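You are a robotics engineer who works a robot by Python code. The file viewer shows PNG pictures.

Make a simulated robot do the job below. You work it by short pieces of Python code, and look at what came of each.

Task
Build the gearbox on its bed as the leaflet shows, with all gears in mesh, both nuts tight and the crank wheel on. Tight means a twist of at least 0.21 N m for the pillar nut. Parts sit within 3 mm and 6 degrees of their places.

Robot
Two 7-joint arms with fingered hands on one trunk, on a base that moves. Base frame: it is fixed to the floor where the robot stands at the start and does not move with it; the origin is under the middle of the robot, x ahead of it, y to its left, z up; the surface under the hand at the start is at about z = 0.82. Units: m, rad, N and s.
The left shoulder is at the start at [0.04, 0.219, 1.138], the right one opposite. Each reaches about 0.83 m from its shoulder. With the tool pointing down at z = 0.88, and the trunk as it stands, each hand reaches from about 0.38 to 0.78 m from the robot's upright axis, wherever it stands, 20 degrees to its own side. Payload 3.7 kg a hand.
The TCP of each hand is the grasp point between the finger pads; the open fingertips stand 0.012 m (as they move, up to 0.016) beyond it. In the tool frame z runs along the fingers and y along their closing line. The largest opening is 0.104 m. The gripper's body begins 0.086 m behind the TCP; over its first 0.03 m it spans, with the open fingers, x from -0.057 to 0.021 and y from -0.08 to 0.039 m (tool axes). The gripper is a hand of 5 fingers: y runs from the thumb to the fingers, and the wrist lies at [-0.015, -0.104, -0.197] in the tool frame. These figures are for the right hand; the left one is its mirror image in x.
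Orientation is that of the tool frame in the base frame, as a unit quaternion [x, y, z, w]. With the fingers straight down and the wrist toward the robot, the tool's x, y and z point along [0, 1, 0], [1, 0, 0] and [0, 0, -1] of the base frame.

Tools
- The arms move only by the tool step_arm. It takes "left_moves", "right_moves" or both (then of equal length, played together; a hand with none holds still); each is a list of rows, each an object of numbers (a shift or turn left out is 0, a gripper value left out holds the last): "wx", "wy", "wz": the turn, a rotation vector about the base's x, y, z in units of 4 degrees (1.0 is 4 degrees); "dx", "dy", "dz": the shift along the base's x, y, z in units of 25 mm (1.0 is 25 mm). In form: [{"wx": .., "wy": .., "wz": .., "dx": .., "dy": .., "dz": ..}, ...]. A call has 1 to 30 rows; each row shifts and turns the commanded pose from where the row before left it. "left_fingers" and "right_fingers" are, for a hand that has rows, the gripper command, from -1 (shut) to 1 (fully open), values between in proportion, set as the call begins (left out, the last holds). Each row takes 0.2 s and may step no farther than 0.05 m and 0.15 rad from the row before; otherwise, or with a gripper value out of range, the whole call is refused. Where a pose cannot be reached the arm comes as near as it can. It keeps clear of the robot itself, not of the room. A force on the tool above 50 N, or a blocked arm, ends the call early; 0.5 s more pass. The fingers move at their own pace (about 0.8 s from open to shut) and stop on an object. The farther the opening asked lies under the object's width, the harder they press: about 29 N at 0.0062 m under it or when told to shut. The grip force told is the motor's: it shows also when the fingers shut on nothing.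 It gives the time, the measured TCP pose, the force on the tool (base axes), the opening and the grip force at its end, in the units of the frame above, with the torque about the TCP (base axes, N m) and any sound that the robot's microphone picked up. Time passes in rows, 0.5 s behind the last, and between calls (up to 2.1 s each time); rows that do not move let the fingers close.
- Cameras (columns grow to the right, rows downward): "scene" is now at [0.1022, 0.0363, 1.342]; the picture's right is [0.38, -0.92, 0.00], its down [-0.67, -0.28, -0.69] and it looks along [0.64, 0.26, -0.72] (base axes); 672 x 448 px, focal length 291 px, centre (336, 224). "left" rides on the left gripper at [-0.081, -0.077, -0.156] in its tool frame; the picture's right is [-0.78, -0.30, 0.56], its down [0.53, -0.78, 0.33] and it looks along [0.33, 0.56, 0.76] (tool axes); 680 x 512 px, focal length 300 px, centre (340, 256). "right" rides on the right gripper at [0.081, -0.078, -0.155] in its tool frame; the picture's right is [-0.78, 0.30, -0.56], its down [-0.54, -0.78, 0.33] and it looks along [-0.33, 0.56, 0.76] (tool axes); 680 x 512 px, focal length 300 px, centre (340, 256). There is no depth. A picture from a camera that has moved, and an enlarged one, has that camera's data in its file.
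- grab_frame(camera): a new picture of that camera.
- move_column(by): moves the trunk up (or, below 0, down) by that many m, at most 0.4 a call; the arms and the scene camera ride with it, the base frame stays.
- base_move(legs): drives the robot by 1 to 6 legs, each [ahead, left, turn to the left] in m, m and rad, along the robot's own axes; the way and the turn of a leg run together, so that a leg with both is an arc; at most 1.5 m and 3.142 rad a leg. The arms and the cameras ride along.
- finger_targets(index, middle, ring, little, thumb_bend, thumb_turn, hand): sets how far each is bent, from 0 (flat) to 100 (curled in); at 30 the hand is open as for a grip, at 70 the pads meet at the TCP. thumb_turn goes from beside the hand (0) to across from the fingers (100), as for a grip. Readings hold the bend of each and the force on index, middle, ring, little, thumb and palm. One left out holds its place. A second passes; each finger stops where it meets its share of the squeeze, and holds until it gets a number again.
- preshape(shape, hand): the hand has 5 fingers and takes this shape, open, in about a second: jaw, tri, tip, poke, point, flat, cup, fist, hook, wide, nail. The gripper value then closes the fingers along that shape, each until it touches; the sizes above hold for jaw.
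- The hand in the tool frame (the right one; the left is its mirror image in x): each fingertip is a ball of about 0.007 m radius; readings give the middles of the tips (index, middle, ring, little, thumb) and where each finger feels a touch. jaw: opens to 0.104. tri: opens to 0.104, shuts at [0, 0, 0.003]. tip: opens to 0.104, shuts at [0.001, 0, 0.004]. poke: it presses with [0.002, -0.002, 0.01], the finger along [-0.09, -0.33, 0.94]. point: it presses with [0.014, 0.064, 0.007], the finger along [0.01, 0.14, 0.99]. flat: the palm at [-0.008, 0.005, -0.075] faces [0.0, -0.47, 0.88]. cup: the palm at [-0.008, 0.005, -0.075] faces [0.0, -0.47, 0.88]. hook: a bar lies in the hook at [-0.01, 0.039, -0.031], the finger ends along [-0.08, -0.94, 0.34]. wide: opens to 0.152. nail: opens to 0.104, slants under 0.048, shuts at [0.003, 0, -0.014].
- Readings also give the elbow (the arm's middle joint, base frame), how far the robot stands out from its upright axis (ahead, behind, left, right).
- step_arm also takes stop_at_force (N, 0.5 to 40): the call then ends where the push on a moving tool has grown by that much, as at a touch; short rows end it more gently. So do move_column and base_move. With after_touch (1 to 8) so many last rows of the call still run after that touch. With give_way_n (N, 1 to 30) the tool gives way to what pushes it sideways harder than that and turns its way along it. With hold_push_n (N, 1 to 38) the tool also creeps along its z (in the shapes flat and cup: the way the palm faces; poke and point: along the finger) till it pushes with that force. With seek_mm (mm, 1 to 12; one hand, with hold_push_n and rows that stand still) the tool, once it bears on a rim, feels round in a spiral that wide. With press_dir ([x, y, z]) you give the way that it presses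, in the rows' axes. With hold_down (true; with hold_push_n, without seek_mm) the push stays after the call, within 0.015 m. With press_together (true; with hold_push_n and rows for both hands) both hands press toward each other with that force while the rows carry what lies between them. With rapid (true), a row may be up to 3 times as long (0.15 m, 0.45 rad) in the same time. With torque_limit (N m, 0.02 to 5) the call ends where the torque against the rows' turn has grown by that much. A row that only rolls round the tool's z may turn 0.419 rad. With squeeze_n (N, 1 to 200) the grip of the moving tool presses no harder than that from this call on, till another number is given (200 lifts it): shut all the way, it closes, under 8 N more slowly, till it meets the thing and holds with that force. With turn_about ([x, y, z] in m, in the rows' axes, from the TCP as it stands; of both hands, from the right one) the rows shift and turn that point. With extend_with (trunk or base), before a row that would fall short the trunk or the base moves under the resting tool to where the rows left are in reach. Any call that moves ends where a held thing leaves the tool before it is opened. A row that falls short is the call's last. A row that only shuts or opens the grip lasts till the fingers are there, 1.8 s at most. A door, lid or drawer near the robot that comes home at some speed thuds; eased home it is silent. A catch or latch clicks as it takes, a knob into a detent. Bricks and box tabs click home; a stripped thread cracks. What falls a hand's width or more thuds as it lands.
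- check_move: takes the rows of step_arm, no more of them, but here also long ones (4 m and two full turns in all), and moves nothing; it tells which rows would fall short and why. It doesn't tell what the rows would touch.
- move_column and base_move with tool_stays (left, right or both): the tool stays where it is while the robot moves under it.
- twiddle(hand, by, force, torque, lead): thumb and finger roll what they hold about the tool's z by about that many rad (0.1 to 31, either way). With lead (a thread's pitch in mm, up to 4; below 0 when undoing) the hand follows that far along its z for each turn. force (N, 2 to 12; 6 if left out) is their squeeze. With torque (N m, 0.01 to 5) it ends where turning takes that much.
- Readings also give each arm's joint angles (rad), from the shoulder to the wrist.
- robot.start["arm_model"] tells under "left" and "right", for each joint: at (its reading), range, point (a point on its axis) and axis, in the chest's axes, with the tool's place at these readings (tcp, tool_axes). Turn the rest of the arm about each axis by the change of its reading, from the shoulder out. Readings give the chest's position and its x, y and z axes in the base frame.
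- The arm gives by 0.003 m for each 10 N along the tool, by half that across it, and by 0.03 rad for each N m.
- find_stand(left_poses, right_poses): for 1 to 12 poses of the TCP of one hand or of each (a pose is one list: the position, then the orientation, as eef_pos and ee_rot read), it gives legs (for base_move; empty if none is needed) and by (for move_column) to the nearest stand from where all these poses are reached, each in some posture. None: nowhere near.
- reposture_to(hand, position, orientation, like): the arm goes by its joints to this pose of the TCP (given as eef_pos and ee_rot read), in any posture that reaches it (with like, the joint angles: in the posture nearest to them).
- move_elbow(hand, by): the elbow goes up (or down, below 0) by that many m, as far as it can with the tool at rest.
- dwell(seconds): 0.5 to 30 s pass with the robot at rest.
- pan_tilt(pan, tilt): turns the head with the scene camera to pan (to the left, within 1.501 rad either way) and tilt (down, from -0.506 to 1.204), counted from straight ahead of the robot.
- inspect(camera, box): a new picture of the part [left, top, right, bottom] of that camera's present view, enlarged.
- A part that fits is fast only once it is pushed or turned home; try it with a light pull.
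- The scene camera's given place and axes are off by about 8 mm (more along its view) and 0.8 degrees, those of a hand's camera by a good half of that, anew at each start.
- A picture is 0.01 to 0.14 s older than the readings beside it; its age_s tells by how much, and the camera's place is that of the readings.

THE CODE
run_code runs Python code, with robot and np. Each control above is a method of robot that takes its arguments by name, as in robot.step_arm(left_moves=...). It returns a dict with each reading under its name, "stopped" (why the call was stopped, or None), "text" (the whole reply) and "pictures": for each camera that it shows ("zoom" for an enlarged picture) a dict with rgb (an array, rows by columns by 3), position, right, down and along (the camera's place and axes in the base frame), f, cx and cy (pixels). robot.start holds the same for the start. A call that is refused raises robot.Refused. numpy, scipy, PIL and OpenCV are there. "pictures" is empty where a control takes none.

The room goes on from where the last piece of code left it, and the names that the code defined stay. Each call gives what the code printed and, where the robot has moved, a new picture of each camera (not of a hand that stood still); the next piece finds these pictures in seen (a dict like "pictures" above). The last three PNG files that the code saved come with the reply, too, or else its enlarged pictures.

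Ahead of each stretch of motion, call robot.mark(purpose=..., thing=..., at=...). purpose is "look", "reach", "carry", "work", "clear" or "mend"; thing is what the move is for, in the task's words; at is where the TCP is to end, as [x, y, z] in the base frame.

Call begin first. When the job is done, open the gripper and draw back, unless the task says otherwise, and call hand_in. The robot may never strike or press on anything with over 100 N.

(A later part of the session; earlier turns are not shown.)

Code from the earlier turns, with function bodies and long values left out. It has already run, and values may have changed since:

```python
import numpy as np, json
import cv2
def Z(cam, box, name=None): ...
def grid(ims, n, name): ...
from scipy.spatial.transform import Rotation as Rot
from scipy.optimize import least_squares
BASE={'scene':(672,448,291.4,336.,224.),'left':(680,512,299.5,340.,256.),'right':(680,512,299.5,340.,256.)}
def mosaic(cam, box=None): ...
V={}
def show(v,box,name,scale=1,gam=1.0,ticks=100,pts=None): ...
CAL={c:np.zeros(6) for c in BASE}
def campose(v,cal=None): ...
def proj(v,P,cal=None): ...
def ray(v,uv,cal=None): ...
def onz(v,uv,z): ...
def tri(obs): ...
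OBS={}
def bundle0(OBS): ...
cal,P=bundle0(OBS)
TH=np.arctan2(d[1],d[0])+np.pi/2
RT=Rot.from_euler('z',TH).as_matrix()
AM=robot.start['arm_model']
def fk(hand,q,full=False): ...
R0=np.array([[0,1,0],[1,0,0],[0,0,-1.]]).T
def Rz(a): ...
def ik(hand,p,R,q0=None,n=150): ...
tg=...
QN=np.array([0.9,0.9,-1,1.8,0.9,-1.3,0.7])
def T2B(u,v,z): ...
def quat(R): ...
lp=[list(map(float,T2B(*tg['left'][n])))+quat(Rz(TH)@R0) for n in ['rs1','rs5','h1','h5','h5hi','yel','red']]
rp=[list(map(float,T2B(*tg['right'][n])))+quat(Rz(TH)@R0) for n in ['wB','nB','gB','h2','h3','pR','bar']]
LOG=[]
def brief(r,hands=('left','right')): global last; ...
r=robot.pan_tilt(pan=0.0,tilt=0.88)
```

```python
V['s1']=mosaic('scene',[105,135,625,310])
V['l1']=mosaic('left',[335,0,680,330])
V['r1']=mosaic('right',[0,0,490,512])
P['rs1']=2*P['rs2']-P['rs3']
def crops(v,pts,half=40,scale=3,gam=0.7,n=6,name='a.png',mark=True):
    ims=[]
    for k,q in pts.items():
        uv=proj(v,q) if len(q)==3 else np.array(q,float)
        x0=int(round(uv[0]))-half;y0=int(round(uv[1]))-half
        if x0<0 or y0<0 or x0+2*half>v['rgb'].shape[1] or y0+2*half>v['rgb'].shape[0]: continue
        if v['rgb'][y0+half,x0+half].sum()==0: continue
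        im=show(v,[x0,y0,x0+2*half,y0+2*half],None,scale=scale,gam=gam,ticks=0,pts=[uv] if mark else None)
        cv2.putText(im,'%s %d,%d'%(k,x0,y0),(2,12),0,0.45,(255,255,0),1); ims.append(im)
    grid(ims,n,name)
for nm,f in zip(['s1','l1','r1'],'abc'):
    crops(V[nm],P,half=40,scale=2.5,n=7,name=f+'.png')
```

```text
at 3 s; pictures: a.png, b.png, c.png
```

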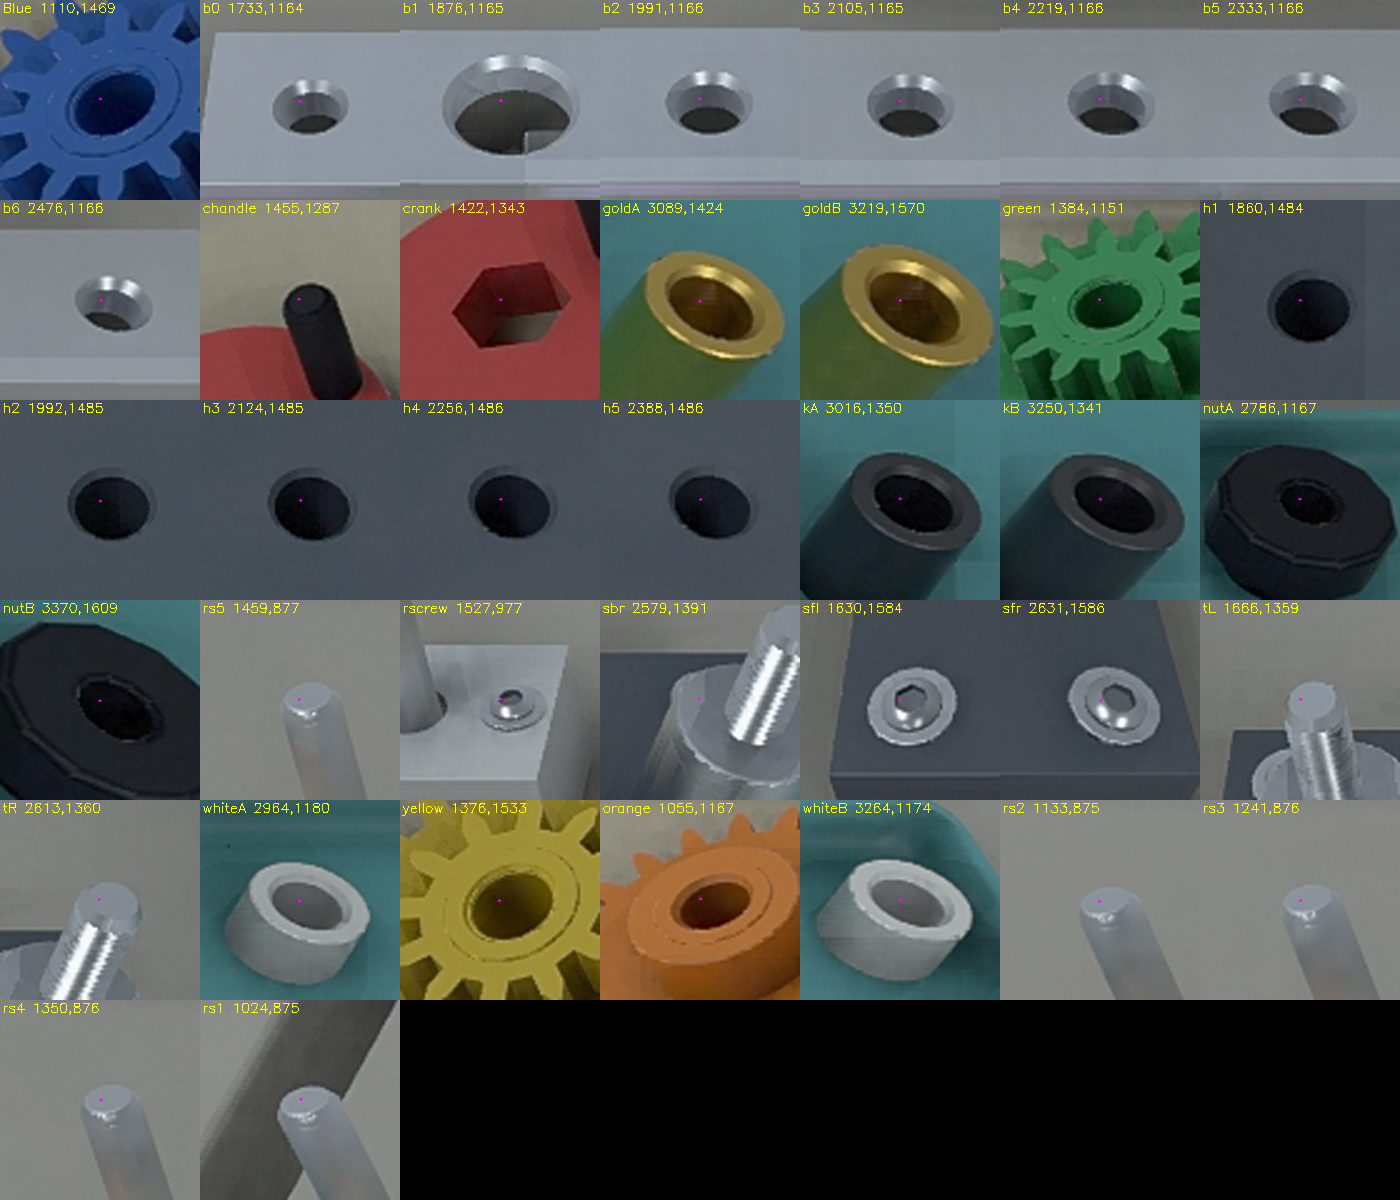

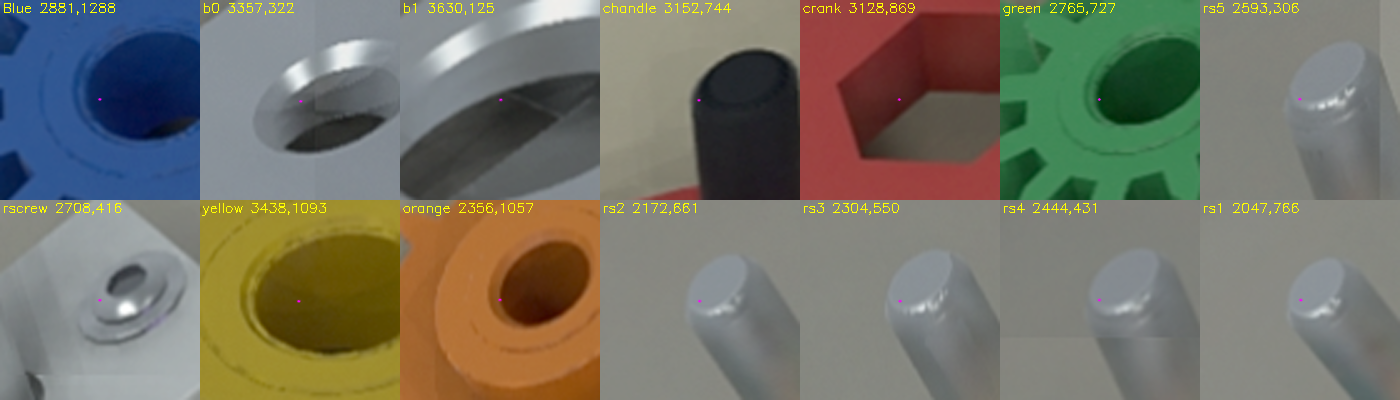

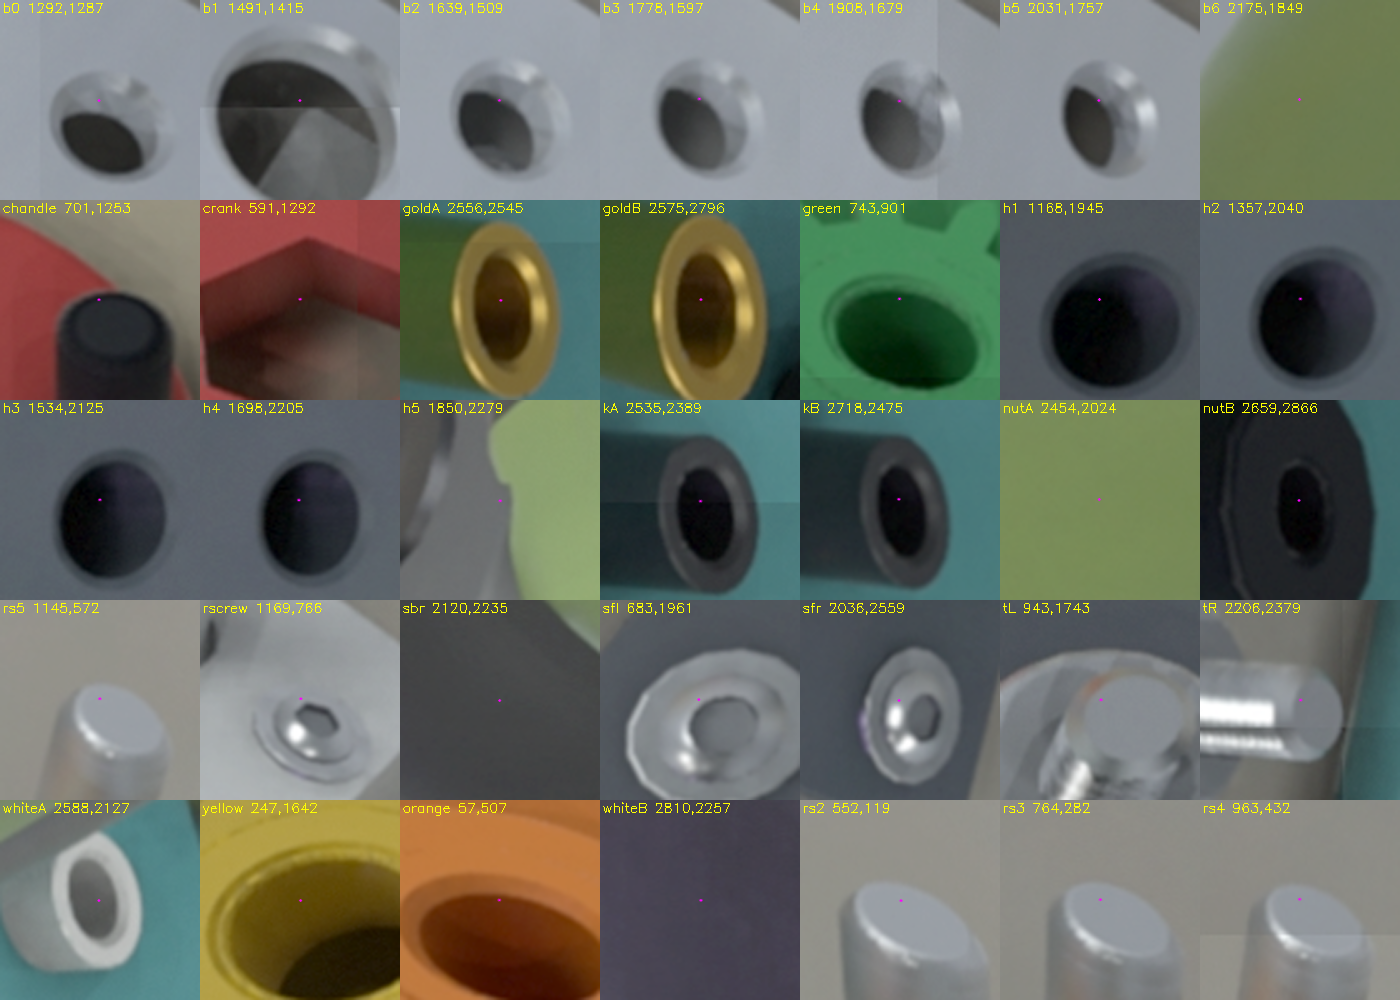

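```python
def tilepts(v,d,half=40,scale=2.5):
    o={}; T=2*half*scale
    for k,(x,y) in d.items():
        uv=proj(v,P[k]); o[k]=(int(round(uv[0]))-half+(x%T+0.5)/scale, int(round(uv[1]))-half+(y%T+0.5)/scale)
    return o
OBS['s1']=tilepts(V['s1'],dict(Blue=(113,101),b0=(310,107),b1=(511,105),b2=(709,102),b3=(910,105),b4=(1111,103),b5=(1312,103),b6=(113,304),chandle=(309,299),crank=(512,305),goldA=(714,304),goldB=(917,304),green=(1109,303),h1=(1311,306),h2=(112,503),h3=(312,505),h4=(513,503),h5=(713,503),kA=(917,501),kB=(1119,502),nutA=(1309,499),nutB=(119,708),rs5=(310,696),rscrew=(512,707),sfl=(912,706),sfr=(1114,706),tL=(1312,698),tR=(108,900),whiteA=(309,902),yellow=(512,902),orange=(714,904),whiteB=(911,900),rs2=(1108,900),rs3=(1310,899),rs4=(110,1099),rs1=(308,1100)))
OBS['l1']=tilepts(V['l1'],dict(Blue=(150,86),b0=(335,96),chandle=(750,78),crank=(945,87),green=(1152,80),rs5=(1332,68),rscrew=(133,291),yellow=(330,290),orange=(543,280),rs2=(722,280),rs3=(925,277),rs4=(1127,276),rs1=(1319,282)))
OBS['r1']=tilepts(V['r1'],dict(b0=(111,126),b1=(305,118),b2=(512,119),b3=(711,117),b4=(911,118),b5=(1111,118),chandle=(113,330),goldA=(509,312),goldB=(712,311),green=(907,332),h1=(1117,322),h2=(1319,314),h3=(116,518),h4=(314,515),kA=(710,514),kB=(906,513),nutB=(1306,510),rs5=(120,720),rscrew=(313,732),sfl=(718,725),sfr=(912,716),tL=(1133,717),tR=(1317,716),whiteA=(98,897),rs2=(912,922),rs3=(1115,921),rs4=(1313,920)))
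OBS['s0'].update(orange=(1030,1142.3),whiteB=(3057,1294))
def campose(v,cal=None,dv=None):
    cal=CAL if cal is None else cal
    if '_R' not in v:
        R=np.stack([v['right'],v['down'],v['along']],1); U,_,Vt=np.linalg.svd(R); v['_R']=U@Vt
    R=v['_R']; c=cal[v['cam']]
    Rc,t=R@Rot.from_rotvec(c[:3]).as_matrix(), np.array(v['position'])+R@c[3:6]
    dv=v.get('dv') if dv is None else dv
    if dv is not None: Rc=Rot.from_rotvec(dv[:3]).as_matrix()@Rc; t=t+dv[3:]
    return Rc,t
def proj(v,P,cal=None,dv=None):
    R,t=campose(v,cal,dv); q=(np.asarray(P,float)-t)@R
    return np.stack([v['cx']+v['f']*q[...,0]/q[...,2], v['cy']+v['f']*q[...,1]/q[...,2]],-1)
GROUPS=[['h1','h2','h3','h4','h5'],['b%d'%i for i in range(7)],['sfl','sfr','sbr','sbl'],['rs%d'%i for i in range(1,6)],['tL','tR'],['goldA','goldB'],['kA','kB'],['whiteA','whiteB'],['nutA','nutB']]
def bundle(OBS,sp=0.0006,sr=0.0015,spx=1.0,verbose=True):
    names=sorted({n for o in OBS.values() for n in o}); names=[n for n in names if sum(n in o for o in OBS.values())>1]
    P0=np.array([tri([(v,o[n]) for v,o in OBS.items() if n in o]) for n in names])
    cams=list(BASE); vs=list(OBS); nv=len(vs)
    sig={'scene':np.r_[[0.008]*3,0.004,0.004,0.008],'left':np.r_[[0.005]*3,0.003,0.003,0.004],'right':np.r_[[0.005]*3,0.003,0.003,0.004]}
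    idx={n:i for i,n in enumerate(names)}
    ob={v:([idx[n] for n in o if n in idx],np.array([o[n] for n in o if n in idx])) for v,o in OBS.items()}
    def res(x):
        cal={c:x[6*i:6*i+6] for i,c in enumerate(cams)}; D=x[18:18+6*nv].reshape(-1,6); PP=x[18+6*nv:].reshape(-1,3)
        r=[cal[c]/sig[c] for c in cams]+[(D/np.r_[[sr]*3,[sp]*3]).ravel()]
        for g in GROUPS:
            hz=np.array([PP[idx[n],2] for n in g if n in idx])
            if len(hz)>1: r.append((hz-hz.mean())/0.0001)
        for j,v in enumerate(vs):
            r.append((proj(V[v],PP[ob[v][0]],cal,D[j])-ob[v][1]).ravel()/spx)
        return np.concatenate(r)
    s=least_squares(res,np.r_[np.concatenate([CAL[c] for c in cams]),np.zeros(6*nv),P0.ravel()],x_scale=0.001,loss='soft_l1',f_scale=2)
    x=s.x
    for i,c in enumerate(cams): CAL[c]=x[6*i:6*i+6]
    for j,v in enumerate(vs): V[v]['dv']=x[18+6*j:24+6*j]
    PP=dict(zip(names,x[18+6*nv:].reshape(-1,3)))
    if verbose:
        sd=np.sqrt(np.diag(np.linalg.inv(s.jac.T@s.jac)))
        for i,c in enumerate(cams): print(c,CAL[c]*1000,'sd',sd[6*i:6*i+6]*1000)
        for v in vs:
            e=proj(V[v],x[18+6*nv:].reshape(-1,3)[ob[v][0]])-ob[v][1]; k=np.argmax(np.linalg.norm(e,axis=1))
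            print(v,np.round(V[v]['dv']*1000,1),'rms %.2f'%np.sqrt((e**2).mean()),'worst',names[ob[v][0][k]],e[k])
    return PP
P.update(bundle(OBS))
def setframe():
    global TH,RT
    d=P['h5']-P['h1']+P['tR']-P['tL']+P['sfr']-P['sfl']; TH=np.arctan2(d[1],d[0])+np.pi/2; RT=Rz(TH); print('TH',np.degrees(TH),'h3',P['h3'])
setframe()
for k in P: print(k,P[k],np.round((P[k]-P['h3'])@RT*1000,1))
```

```text
scene [-4.9026 -1.5878  2.4197 -1.6806  1.6289 -7.4406] sd [2.668  2.0926 2.1801 1.7884 1.9992 2.4148]
left [-1.1539  2.1478 -3.4179 -0.1758 -4.9277  2.2846] sd [2.4573 2.2863 2.2615 1.8512 1.9995 2.5049]
right [ 1.0416  2.3346 -0.3084 -1.4075  0.979  -0.9832] sd [2.6048 2.0957 2.2829 2.1151 1.8869 2.4748]
s0 [-0.1  0.1 -0.4  0.   0.   0. ] rms 0.49 worst rscrew [0.4084 1.3284]
l0 [ 0.3  0.3  0.3  0.  -0.1 -0.1] rms 0.90 worst rs5 [-2.8928 -3.5938]
r0 [-0.1  0.3  0.4  0.   0.  -0. ] rms 0.52 worst tR [ 0.0593 -2.0652]
s1 [ 0.2  0.1  0.3 -0.1 -0.  -0. ] rms 0.41 worst tR [1.4941 0.8739]
l1 [-0.5 -0.3 -0.1  0.1  0.1  0.1] rms 0.49 worst green [-1.3736 -0.851 ]
r1 [ 0.  -0.5 -0.4 -0.1 -0.  -0. ] rms 0.54 worst b1 [2.5627 0.5957]
TH 16.256947793480464 h3 [0.4607 0.2361 0.8358]
Blue [0.3666 0.5716 0.8396] [  3.6 348.5   3.8]
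b0 [0.5625 0.4197 0.8384] [149.2 147.8   2.6]
b1 [0.5785 0.3652 0.8384] [149.3  91.    2.6]
b2 [0.5913 0.3215 0.8384] [149.3  45.4   2.6]
b3 [0.6042 0.2781 0.8385] [149.5   0.1   2.6]
b4 [0.6169 0.2346 0.8385] [149.5 -45.2   2.6]
b5 [0.6296 0.1911 0.8385] [149.6 -90.5   2.6]
b6 [0.6456 0.1365 0.8384] [ 149.6 -147.3    2.6]
chandle [0.4654 0.4886 0.852 ] [ 75.2 241.1  16.2]
crank [0.4508 0.4992 0.8322] [ 64.2 255.3  -3.6]
goldA [ 0.5695 -0.0774  0.8495] [  16.7 -331.5   13.7]
goldB [ 0.5198 -0.1118  0.8495] [ -40.6 -350.6   13.7]
green [0.5295 0.5557 0.8396] [155.6 287.6   3.7]
h1 [0.4354 0.3234 0.8358] [ 0.2 90.9 -0. ]
h2 [0.448  0.2797 0.8358] [ 0.1 45.4 -0. ]
h3 [0.4607 0.2361 0.8358] [0. 0. 0.]
h4 [0.4734 0.1925 0.8358] [  0.  -45.4  -0. ]
h5 [0.4861 0.1489 0.8358] [ -0.  -90.8   0. ]
kA [ 0.6071 -0.0613  0.8394] [  57.3 -326.5    3.6]
kB [ 0.6354 -0.1435  0.8394] [  61.5 -413.3    3.6]
nutA [0.6836 0.0179 0.8352] [ 152.9 -271.8   -0.7]
nutB [ 0.529  -0.1657  0.8352] [ -47.  -404.9   -0.7]
rs5 [0.6346 0.5618 0.8964] [258.1 264.   60.6]
rscrew [0.6395 0.5448 0.842 ] [258.1 246.3   6.1]
sbr [0.5453 0.0893 0.837 ] [  40.1 -164.6    1.2]
sfl [0.3762 0.3831 0.837 ] [-39.9 164.7   1.2]
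sfr [0.4685 0.0669 0.837 ] [ -39.9 -164.7    1.2]
tL [0.4191 0.3777 0.9077] [ -0.3 147.6  71.8]
tR [0.5018 0.0944 0.9077] [  -0.2 -147.5   71.8]
whiteA [ 0.7012 -0.0519  0.8301] [ 150.3 -343.8   -5.8]
yellow [0.3694 0.4717 0.8392] [-21.7 251.8   3.4]
orange [0.4848 0.6754 0.8399] [146.2 415.    4.1]
whiteB [ 0.7393 -0.1678  0.8301] [ 154.4 -465.8   -5.8]
rs2 [0.597  0.6909 0.8965] [258.2 398.4  60.6]
rs3 [0.6094 0.6478 0.8965] [258.  353.7  60.6]
rs4 [0.6221 0.605  0.8964] [258.3 309.   60.6]
rs1 [0.5848 0.7341 0.8965] [258.5 443.3  60.6]
at 3 s; pictures: none, as the robot has not moved
```

```python
def T2B(u,v,z): 
    q=P['h3']+RT@np.array([u/1000,v/1000,0]); q[2]=z; return q
def B2T(p): 
    q=(np.asarray(p)-P['h3'])@RT*1000; return np.round(np.r_[q[:2],p[2]*1000],2)
def RY(deg): return Rz(TH+np.radians(deg))@R0
def mark(purpose,thing,at): robot.mark(purpose=purpose,thing=thing,at=[round(float(a),4) for a in at])
mark('reach','first shaft',P['rs1']+[0,0,-0.014])
r=robot.preshape(shape='tri',hand='left'); brief(r,['left']); print(r['left_fingertips'],r['left_bend'])
```

```text
t 4.1 stopped: None
  left [0.2109 0.662  1.0769] [ 0.599  0.8   -0.001  0.   ] F [0.5, 0.1, -0.9] T [0.0, 0.0, -0.02] gap 0.1021 gf 0.1 ff [0.1, 0.1, 0.0, 0.0, 0.1, 0.0]
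   []
[[-0.0089, 0.0579, 0.003], [0.0086, 0.0592, 0.0038], [0.0251, -0.008, -0.0495], [0.0364, -0.009, -0.056], [0.0002, -0.0593, 0.0021]] [31.0, 30.0, 92.0, 92.0, 30.0, 97.0]
at 4 s; pictures: scene
```

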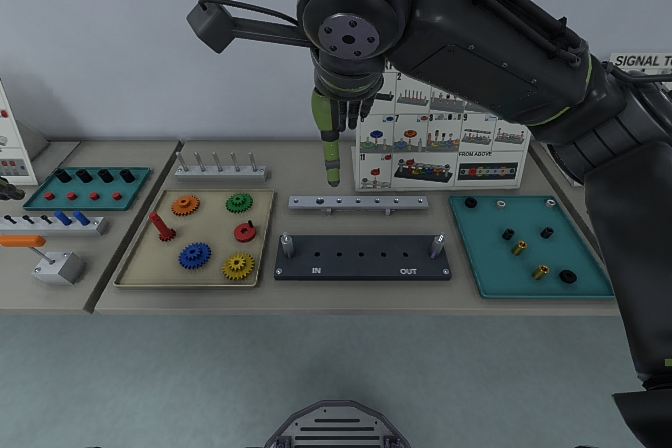

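```python
from scipy.spatial.transform import Slerp
def cur(h,r=None):
    r=last if r is None else r
    return np.array(r[h+'_eef_pos']),Rot.from_quat(r[h+'_ee_rot']).as_matrix()
# camera mounts in tool frame from the start readings
MOUNT={}
for h in ('left','right'):
    p=robot.start['pictures'][h]; t,R=cur(h,robot.start)
    Rc=np.stack([p['right'],p['down'],p['along']],1)
    MOUNT[h]=(R.T@Rc,R.T@(p['position']-t)); print(MOUNT[h])
def fakeview(h,p,R):
    Rc=R@MOUNT[h][0]
    return dict(position=p+R@MOUNT[h][1],right=Rc[:,0],down=Rc[:,1],along=Rc[:,2],f=299.5,cx=340,cy=256,cam=h)
def path(p0,Ra,wps,Rb=None,n=None,speed=0.2,rad=0.03,rspan=(0,1)):
    """rounded polyline with a smooth speed profile -> list of poses"""
    Rb=Ra if Rb is None else Rb
    pts=[np.array(p0,float)]+[np.array(w,float) for w in wps]
    dense=[pts[0]]
    for i in range(1,len(pts)-1):
        a,b,c=pts[i-1],pts[i],pts[i+1]; la=np.linalg.norm(b-a); lc=np.linalg.norm(c-b)
        ra=min(rad,la*(0.5 if i>1 else 0.6)); rc=min(rad,lc*(0.5 if i<len(pts)-2 else 0.6))
        s=b+(a-b)*ra/max(la,1e-9); e=b+(c-b)*rc/max(lc,1e-9)
        for t in np.linspace(0,1,12): dense.append((1-t)**2*s+2*t*(1-t)*b+t*t*e)
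    dense.append(pts[-1]); dense=np.array(dense)
    s=np.r_[0,np.cumsum(np.linalg.norm(np.diff(dense,axis=0),axis=1))]; L=s[-1]
    rv=Rot.from_matrix(Rb@Ra.T).as_rotvec()
    if n is None: n=int(max(3,np.ceil(L/speed/0.2*1.4),np.ceil(np.linalg.norm(rv)/0.12*1.5/(rspan[1]-rspan[0]))))
    n=min(n,30)
    w=np.minimum(1,np.minimum(np.arange(n)+0.7,n-np.arange(n)-0.5)/max(1,0.28*n)); f=np.cumsum(w)/w.sum()
    out=[]
    for x in f:
        p=np.array([np.interp(x*L,s,dense[:,k]) for k in range(3)]) if L>1e-9 else pts[-1]
        y=np.clip((x-rspan[0])/(rspan[1]-rspan[0]),0,1)
        out.append((p,Rot.from_rotvec(rv*y).as_matrix()@Ra))
    return out
def rows(p0,Ra,poses):
    o=[]
    for p,R in poses:
        d=(p-p0)/0.025; w=Rot.from_matrix(R@Ra.T).as_rotvec()/np.radians(4)
        o.append(dict(dx=float(d[0]),dy=float(d[1]),dz=float(d[2]),wx=float(w[0]),wy=float(w[1]),wz=float(w[2]))); p0,Ra=p,R
    return o
def plan(h,wps,Rb=None,**k):
    p0,Ra=cur(h); return rows(p0,Ra,path(p0,Ra,wps,Rb,**k))
def G(gap): return float(np.clip(gap/0.104*2-1,-1,1))
for pos,yaw in [((30,-300,0.96),45),((60,-300,0.94),50),((40,-280,0.95),55)]:
    fv=fakeview('right',T2B(*pos),RY(yaw))
    print(pos,yaw,B2T(fv['position']),[np.round(proj(fv,P[k]+[0,0,dz])) for k in ('h1','h3','h5') for dz in (0,0.07)])
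lr=plan('left',[P['rs1']+[-0.03,-0.01,0.09],P['rs1']+[0,0,0.035]],RY(0),n=16)
rr=plan('right',[T2B(30,-230,1.03),T2B(50,-300,0.95)],RY(50),n=16)
print(robot.check_move(left_moves=lr,right_moves=rr)['text'])
```

```text
(array([[-0.7754,  0.5364,  0.3332],
       [-0.2984, -0.7762,  0.5553],
       [ 0.5566,  0.3312,  0.7619]]), array([-0.0803, -0.077 , -0.1572]))
(array([[-0.7755, -0.5354, -0.3346],
       [ 0.295 , -0.7759,  0.5577],
       [-0.5581,  0.3338,  0.7596]]), array([ 0.0825, -0.0786, -0.1546]))
(30, -300, 0.96) 45 [ -83.94 -297.27 1114.58] [array([136.,  -2.]), array([139., -78.]), array([156.,  67.]), array([163.,   1.]), array([178., 142.]), array([191.,  89.])]
(60, -300, 0.94) 50 [ -53.75 -307.21 1094.58] [array([140., -22.]), array([ 145., -106.]), array([152.,  46.]), array([160., -29.]), array([166., 123.]), array([177.,  61.])]
(40, -280, 0.95) 55 [ -72.68 -297.1  1104.58] [array([195.,  20.]), array([209., -46.]), array([201.,  81.]), array([218.,  21.]), array([209., 151.]), array([228., 101.])]
left hand would fall short: row 15, 16 (row 15: joint 1, 2 at its end (1 is at the shoulder); short by 0.014 m and 0.0 rad; another posture of the arm reaches the last pose; with extend_with the robot looks for a place from which the rows are in reach)
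left fingertips at the last pose, as now bent (base frame): [[0.643, 0.74, 0.929], [0.639, 0.758, 0.928], [0.57, 0.754, 0.982], [0.566, 0.766, 0.988], [0.528, 0.716, 0.93]]
right fingertips at the last pose, as now bent (base frame): [[0.609, 0.016, 0.948], [0.625, 0.01, 0.947], [0.641, 0.003, 0.951], [0.654, -0.005, 0.97], [0.568, -0.094, 0.949]]
at 4 s; pictures: scene
```

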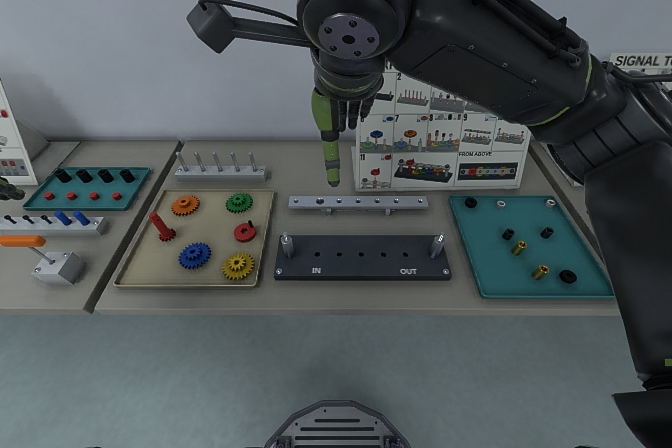

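```python
def chest(r=None):
    r=last if r is None else r
    return np.array(r['chest position']),np.array(r['chest axes']).T
def ikw(h,p,R,q0=None):
    c,C=chest(); return ik(h,C.T@(p-c),C.T@R,q0)
def fkw(h,q):
    c,C=chest(); p,R,pts,ax=fk(h,q,True); return c+C@p,C@R,c+pts@C.T
pt=P['rs1']+[-0.005,0,0.06]
q1,e,m=ikw('left',pt,RY(0),QN); print(q1,e,m)
q0=np.array(last['left_joint angles'])
for f in np.linspace(0,1,9):
    p,R,pts=fkw('left',q0+(q1-q0)*f); print(B2T(p),np.round(RT.T@R[:,2],2),'elbow',B2T(pts[3]))
for pos,yaw in [((-30,-290,0.96),60),((-60,-280,0.97),50),((-50,-270,0.96),60),((-40,-290,0.98),50)]:
    fv=fakeview('right',T2B(*pos),RY(yaw))
    print(pos,yaw,B2T(fv['position']),[np.round(proj(fv,P[k]+[0,0,dz])) for k in ('h1','h3','h5') for dz in (0,0.07)],ikw('right',T2B(*pos),RY(yaw),QN))
```

```text
[ 1.4153  0.7087 -1.1085  0.8283  1.1953 -1.1057  0.0662] 0.00014822563840065757 0.7933462878303233
[-121.11  475.94 1078.08] [-0. -0. -1.] elbow [-408.39  572.91 1061.27]
[ -78.93  489.06 1055.78] [ 0.02 -0.18 -0.98] elbow [-389.3   565.63 1035.04]
[ -30.57  491.91 1026.36] [ 0.02 -0.32 -0.95] elbow [-360.75  556.02 1014.05]
[ 22.11 481.98 994.19] [ 0.01 -0.42 -0.91] elbow [-324.64  544.06 1001.34]
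[ 75.7  461.37 964.05] [-0.02 -0.46 -0.89] elbow [-283.7   529.91  999.23]
[126.75 437.11 940.11] [-0.04 -0.43 -0.9 ] elbow [-241.31  513.82 1009.08]
[173.42 419.64 926.44] [-0.06 -0.35 -0.93] elbow [-201.08  496.19 1031.16]
[215.8  419.73 928.85] [-0.05 -0.21 -0.98] elbow [-166.48  477.49 1064.66]
[253.7  444.74 956.4 ] [ 0.  0. -1.] elbow [-140.58  458.19 1107.81]
(-30, -290, 0.96) 60 [-140.77 -316.85 1114.58] [array([274.,  57.]), array([296.,  10.]), array([278., 108.]), array([303.,  64.]), array([283., 166.]), array([311., 128.])] (array([ 0.7939,  1.4471, -0.6652,  1.9042,  1.9225, -1.2049, -0.6759]), np.float64(0.00023194706009734022), np.float64(0.6091044400637753))
(-60, -280, 0.97) 50 [-173.75 -287.21 1124.58] [array([246.,  54.]), array([266.,   4.]), array([261., 110.]), array([283.,  66.]), array([277., 172.]), array([303., 135.])] (array([ 0.8828,  1.6219, -0.8016,  2.0992,  1.9028, -1.0297, -0.4454]), np.float64(0.0005634022624194031), np.float64(0.41410236922930466))
(-50, -270, 0.96) 60 [-160.77 -296.85 1114.58] [array([288.,  74.]), array([312.,  29.]), array([293., 125.]), array([320.,  84.]), array([299., 184.]), array([329., 149.])] (array([ 0.7581,  1.5004, -0.6573,  2.0187,  1.9235, -1.1393, -0.6106]), np.float64(0.000361873239517836), np.float64(0.4945741840067801))
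(-40, -290, 0.98) 50 [-153.75 -297.21 1134.58] [array([228.,  50.]), array([245.,  -1.]), array([242., 106.]), array([261.,  61.]), array([257., 167.]), array([280., 130.])] (array([ 0.8985,  1.5486, -0.7549,  2.0072,  1.8923, -1.1181, -0.4601]), np.float64(0.00034398737056973643), np.float64(0.5060588775719381))
at 4 s; pictures: none, as the robot has not moved
```

```python
pt=T2B(235,443,0.99)
q1,e,m=ikw('left',pt,RY(0),QN); print(q1,e,m)
r=robot.reposture_to(hand='left',position=list(map(float,pt)),orientation=quat(RY(0)),like=list(map(float,q1))); brief(r,['left']); print(pt,r['left_joint angles'])
V['l2']=mosaic('left',[290,0,680,512])
```

```text
[ 1.3991  0.7598 -0.989   0.9704  1.1197 -1.2291  0.1162] 0.0029183856952667733 0.778050668105922
t 8.7 stopped: None
  left [0.5622 0.7271 0.9896] [ 0.599  0.801 -0.001  0.   ] F [0.1, -0.7, -0.7] T [-0.05, -0.01, 0.01] gap 0.1021 gf 0.0 ff [0.0, 0.1, 0.1, 0.0, 0.0, 0.0]
   []
[0.5623 0.7272 0.99  ] [1.377, 0.761, -0.941, 1.0, 1.086, -1.255, 0.129]
at 9 s; pictures: scene, left, 185_zoom.png, 186_zoom.png, 187_zoom.png
```

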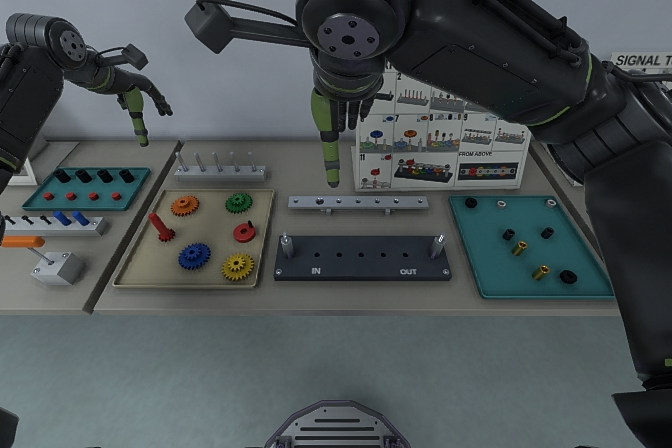

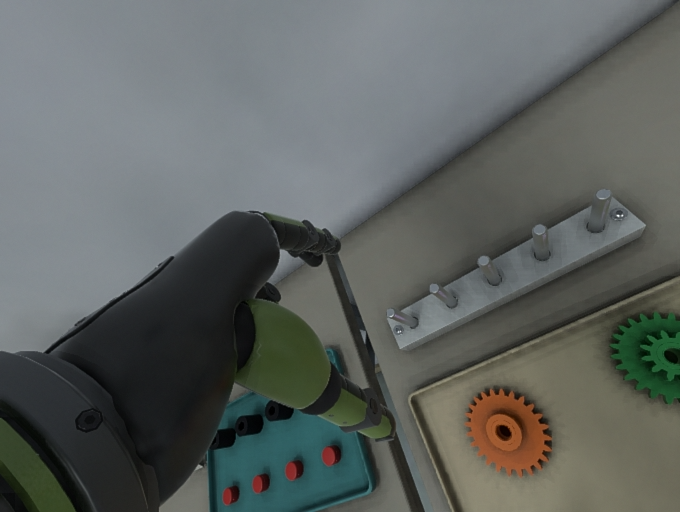

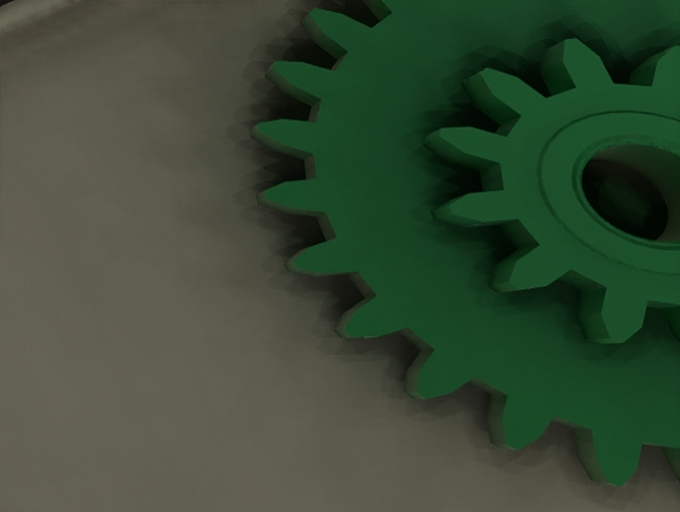

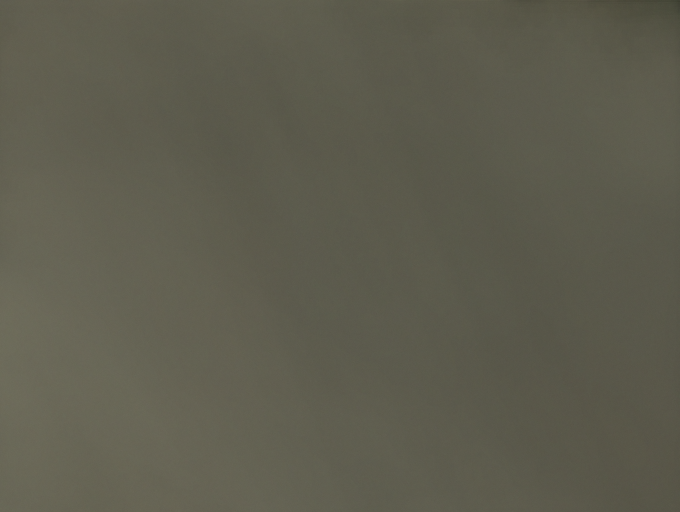

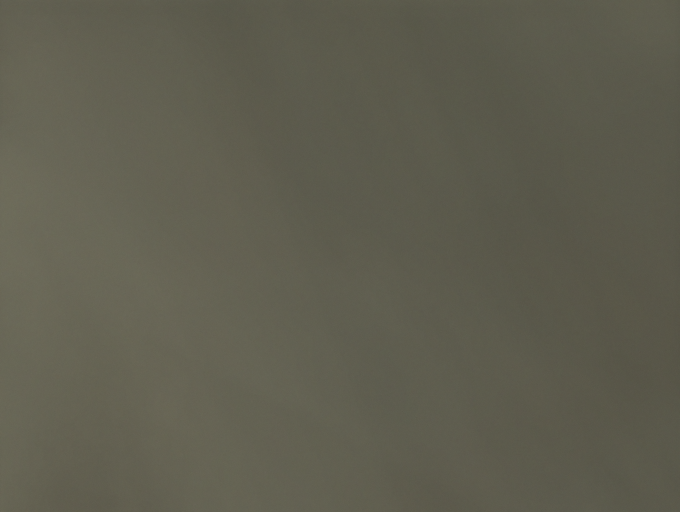

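```python
def sub(*ks): return {k:P[k] for k in ks}
crops(V['l2'],sub('rs1','rs2','rs3','rs4','rs5','rscrew','orange','green'),half=80,scale=2,n=4,name='a.png')
show(V['l2'],[1750,1200,3000,2750],'b.png',gam=0.7,scale=0.8);
```

```text
at 9 s; pictures: a.png, b.png
```

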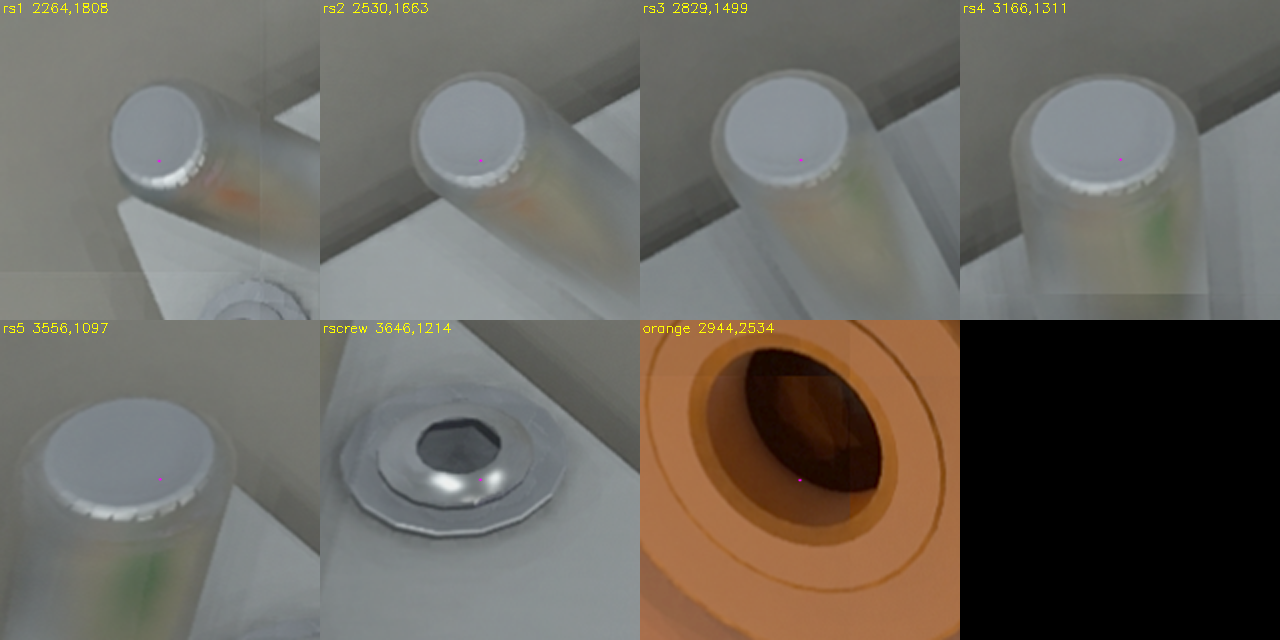

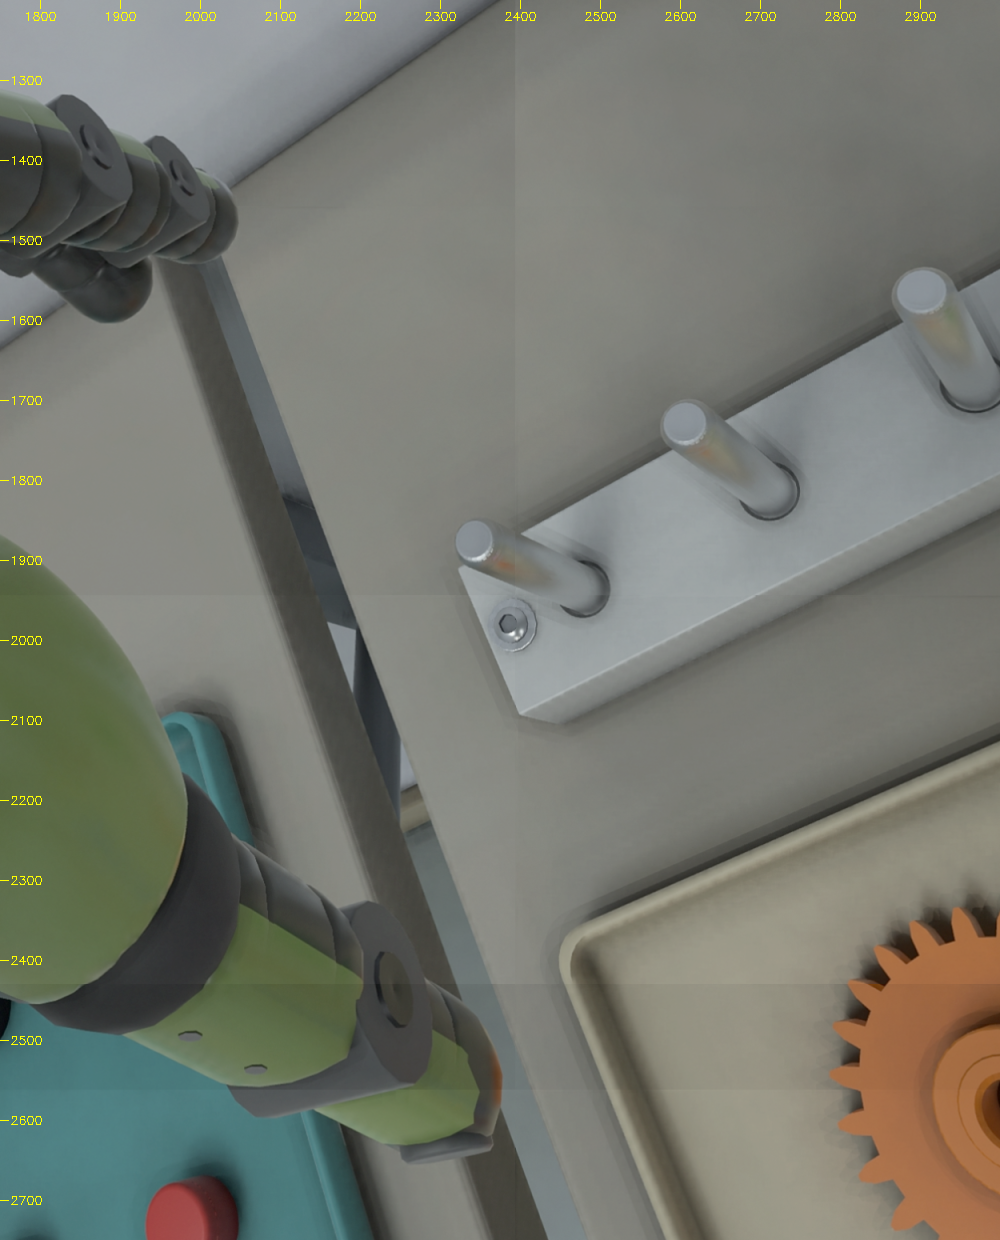

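```python
OBS['l2']=tilepts(V['l2'],dict(rs1=(157,132),rs2=(471,128),rs3=(786,128),rs4=(1102,131),rs5=(129,453),rscrew=(453,462),orange=(793,440)),half=80,scale=2)
P.update(bundle(OBS)); setframe()
for k in ('rs1','rs5','h1','h5','tL','yellow'): print(k,P[k],B2T(P[k]))
tg1=P['rs1']+[0,0,-0.012]-RT[:,0]*0.001
lr=plan('left',[tg1+[0,0,0.045],tg1],RY(0),n=14)
rr=plan('right',[T2B(-50,-200,1.03),T2B(-70,-270,0.97)],RY(50),n=14)
print(robot.check_move(left_moves=lr,right_moves=rr)['text'])
```

```text
scene [-5.861  -0.6476  3.9019 -1.0786  0.9996 -7.1446] sd [2.1441 1.8274 1.8542 1.7629 1.9601 2.4462]
left [-0.8693  3.2429 -2.252  -1.1053 -5.5859  3.6657] sd [1.9379 1.8575 1.8334 1.781  1.8908 2.4533]
right [-0.6708  2.3211  0.832  -0.5629 -0.072   0.6134] sd [2.1232 1.9185 1.89   2.0218 1.7474 2.3855]
s0 [-0.3  0.2 -0.5 -0.1 -0.2  0.1] rms 0.49 worst rscrew [0.2091 1.4426]
l0 [ 0.3  0.4 -0.1  0.1 -0.4 -0.2] rms 0.94 worst rs5 [-3.1103 -3.8762]
r0 [-0.3  0.5  0.3 -0.1 -0.2 -0. ] rms 0.52 worst tR [ 0.0608 -1.9697]
s1 [ 0.3 -0.   0.4  0.1  0.2 -0.1] rms 0.40 worst tR [1.4117 0.7744]
l1 [-0.  -0.3  0.4  0.4  0.2 -0. ] rms 0.54 worst green [-1.4609 -0.852 ]
r1 [ 0.3 -0.5 -0.4  0.   0.2  0. ] rms 0.57 worst b1 [2.4353 0.6254]
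l2 [-0.5 -0.1 -0.2 -0.4  0.1  0.2] rms 0.36 worst rscrew [ 0.2087 -1.0748]
TH 16.14831435433136 h3 [0.4628 0.2356 0.8334]
rs1 [0.5885 0.7359 0.8939] [259.86 445.62 893.86]
rs5 [0.6385 0.5627 0.8938] [259.73 265.29 893.82]
h1 [0.4376 0.3233 0.8334] [  0.17  91.28 833.39]
h5 [0.4882 0.148  0.8334] [ -0.01 -91.2  833.41]
tL [0.4214 0.378  0.9056] [ -0.23 148.24 905.57]
yellow [0.3715 0.4724 0.8369] [-21.88 252.88 836.92]
every row is in reach
left fingertips at the last pose, as now bent (base frame): [[0.646, 0.743, 0.879], [0.642, 0.761, 0.878], [0.574, 0.758, 0.937], [0.57, 0.768, 0.943], [0.53, 0.719, 0.88]]
right fingertips at the last pose, as now bent (base frame): [[0.488, 0.01, 0.968], [0.504, 0.004, 0.967], [0.519, -0.003, 0.971], [0.532, -0.011, 0.99], [0.446, -0.099, 0.969]]
at 9 s; pictures: scene
```

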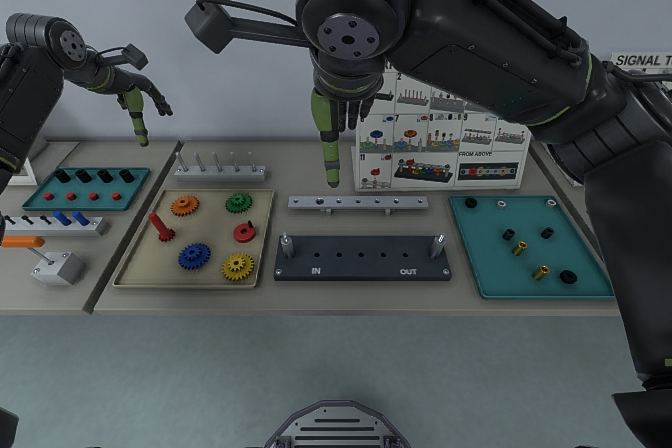

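```python
mark('reach','first shaft',tg1)
r=robot.step_arm(left_moves=lr,right_moves=rr,left_fingers=G(0.030)); brief(r); print(tg1,r['left_fingertips'],r['left_bend'],T2B(-70,-270,0.97))
V['l3']=mosaic('left',[270,150,680,470])
v=V['l3']; t,R=cur('left')
tips=[proj(v,t+R@np.array(f)) for f in r['left_fingertips']]
show(v,[1650,1350,2750,2450],'a.png',gam=0.7,pts=tips+[proj(v,P['rs1']),proj(v,P['rs2'])]);
```

```text
t 12.4 stopped: None
  left [0.5885 0.7358 0.8834] [ 0.601  0.799 -0.002 -0.002] F [-0.5, 0.6, 1.0] T [-0.03, -0.04, -0.03] gap 0.0313 gf 0.1 ff [0.0, 0.0, 0.0, 0.0, 0.0, 0.0]
  right [ 0.4675 -0.046   0.9712] [ 0.205  0.979  0.    -0.001] F [-0.3, 0.2, -0.1] T [0.0, 0.01, 0.02] gap 0.1038 gf 0.0 ff [0.0, 0.0, 0.0, 0.0, 0.1, 0.0]
   ["left joints allow a turn about the tool's z of: [0.349, -1.222]", "right joints allow a turn about the tool's z of: [2.793, -2.967]"]
[0.5875 0.7357 0.8819] [[-0.0078, 0.0225, 0.0043], [0.0084, 0.0224, 0.0041], [0.0248, -0.0072, -0.0562], [0.037, -0.0083, -0.0617], [0.0, -0.0236, 0.0019]] [58.0, 59.0, 95.0, 96.0, 58.0, 100.0] [ 0.4707 -0.0432  0.97  ]
at 12 s; pictures: scene, right, left, a.png
```

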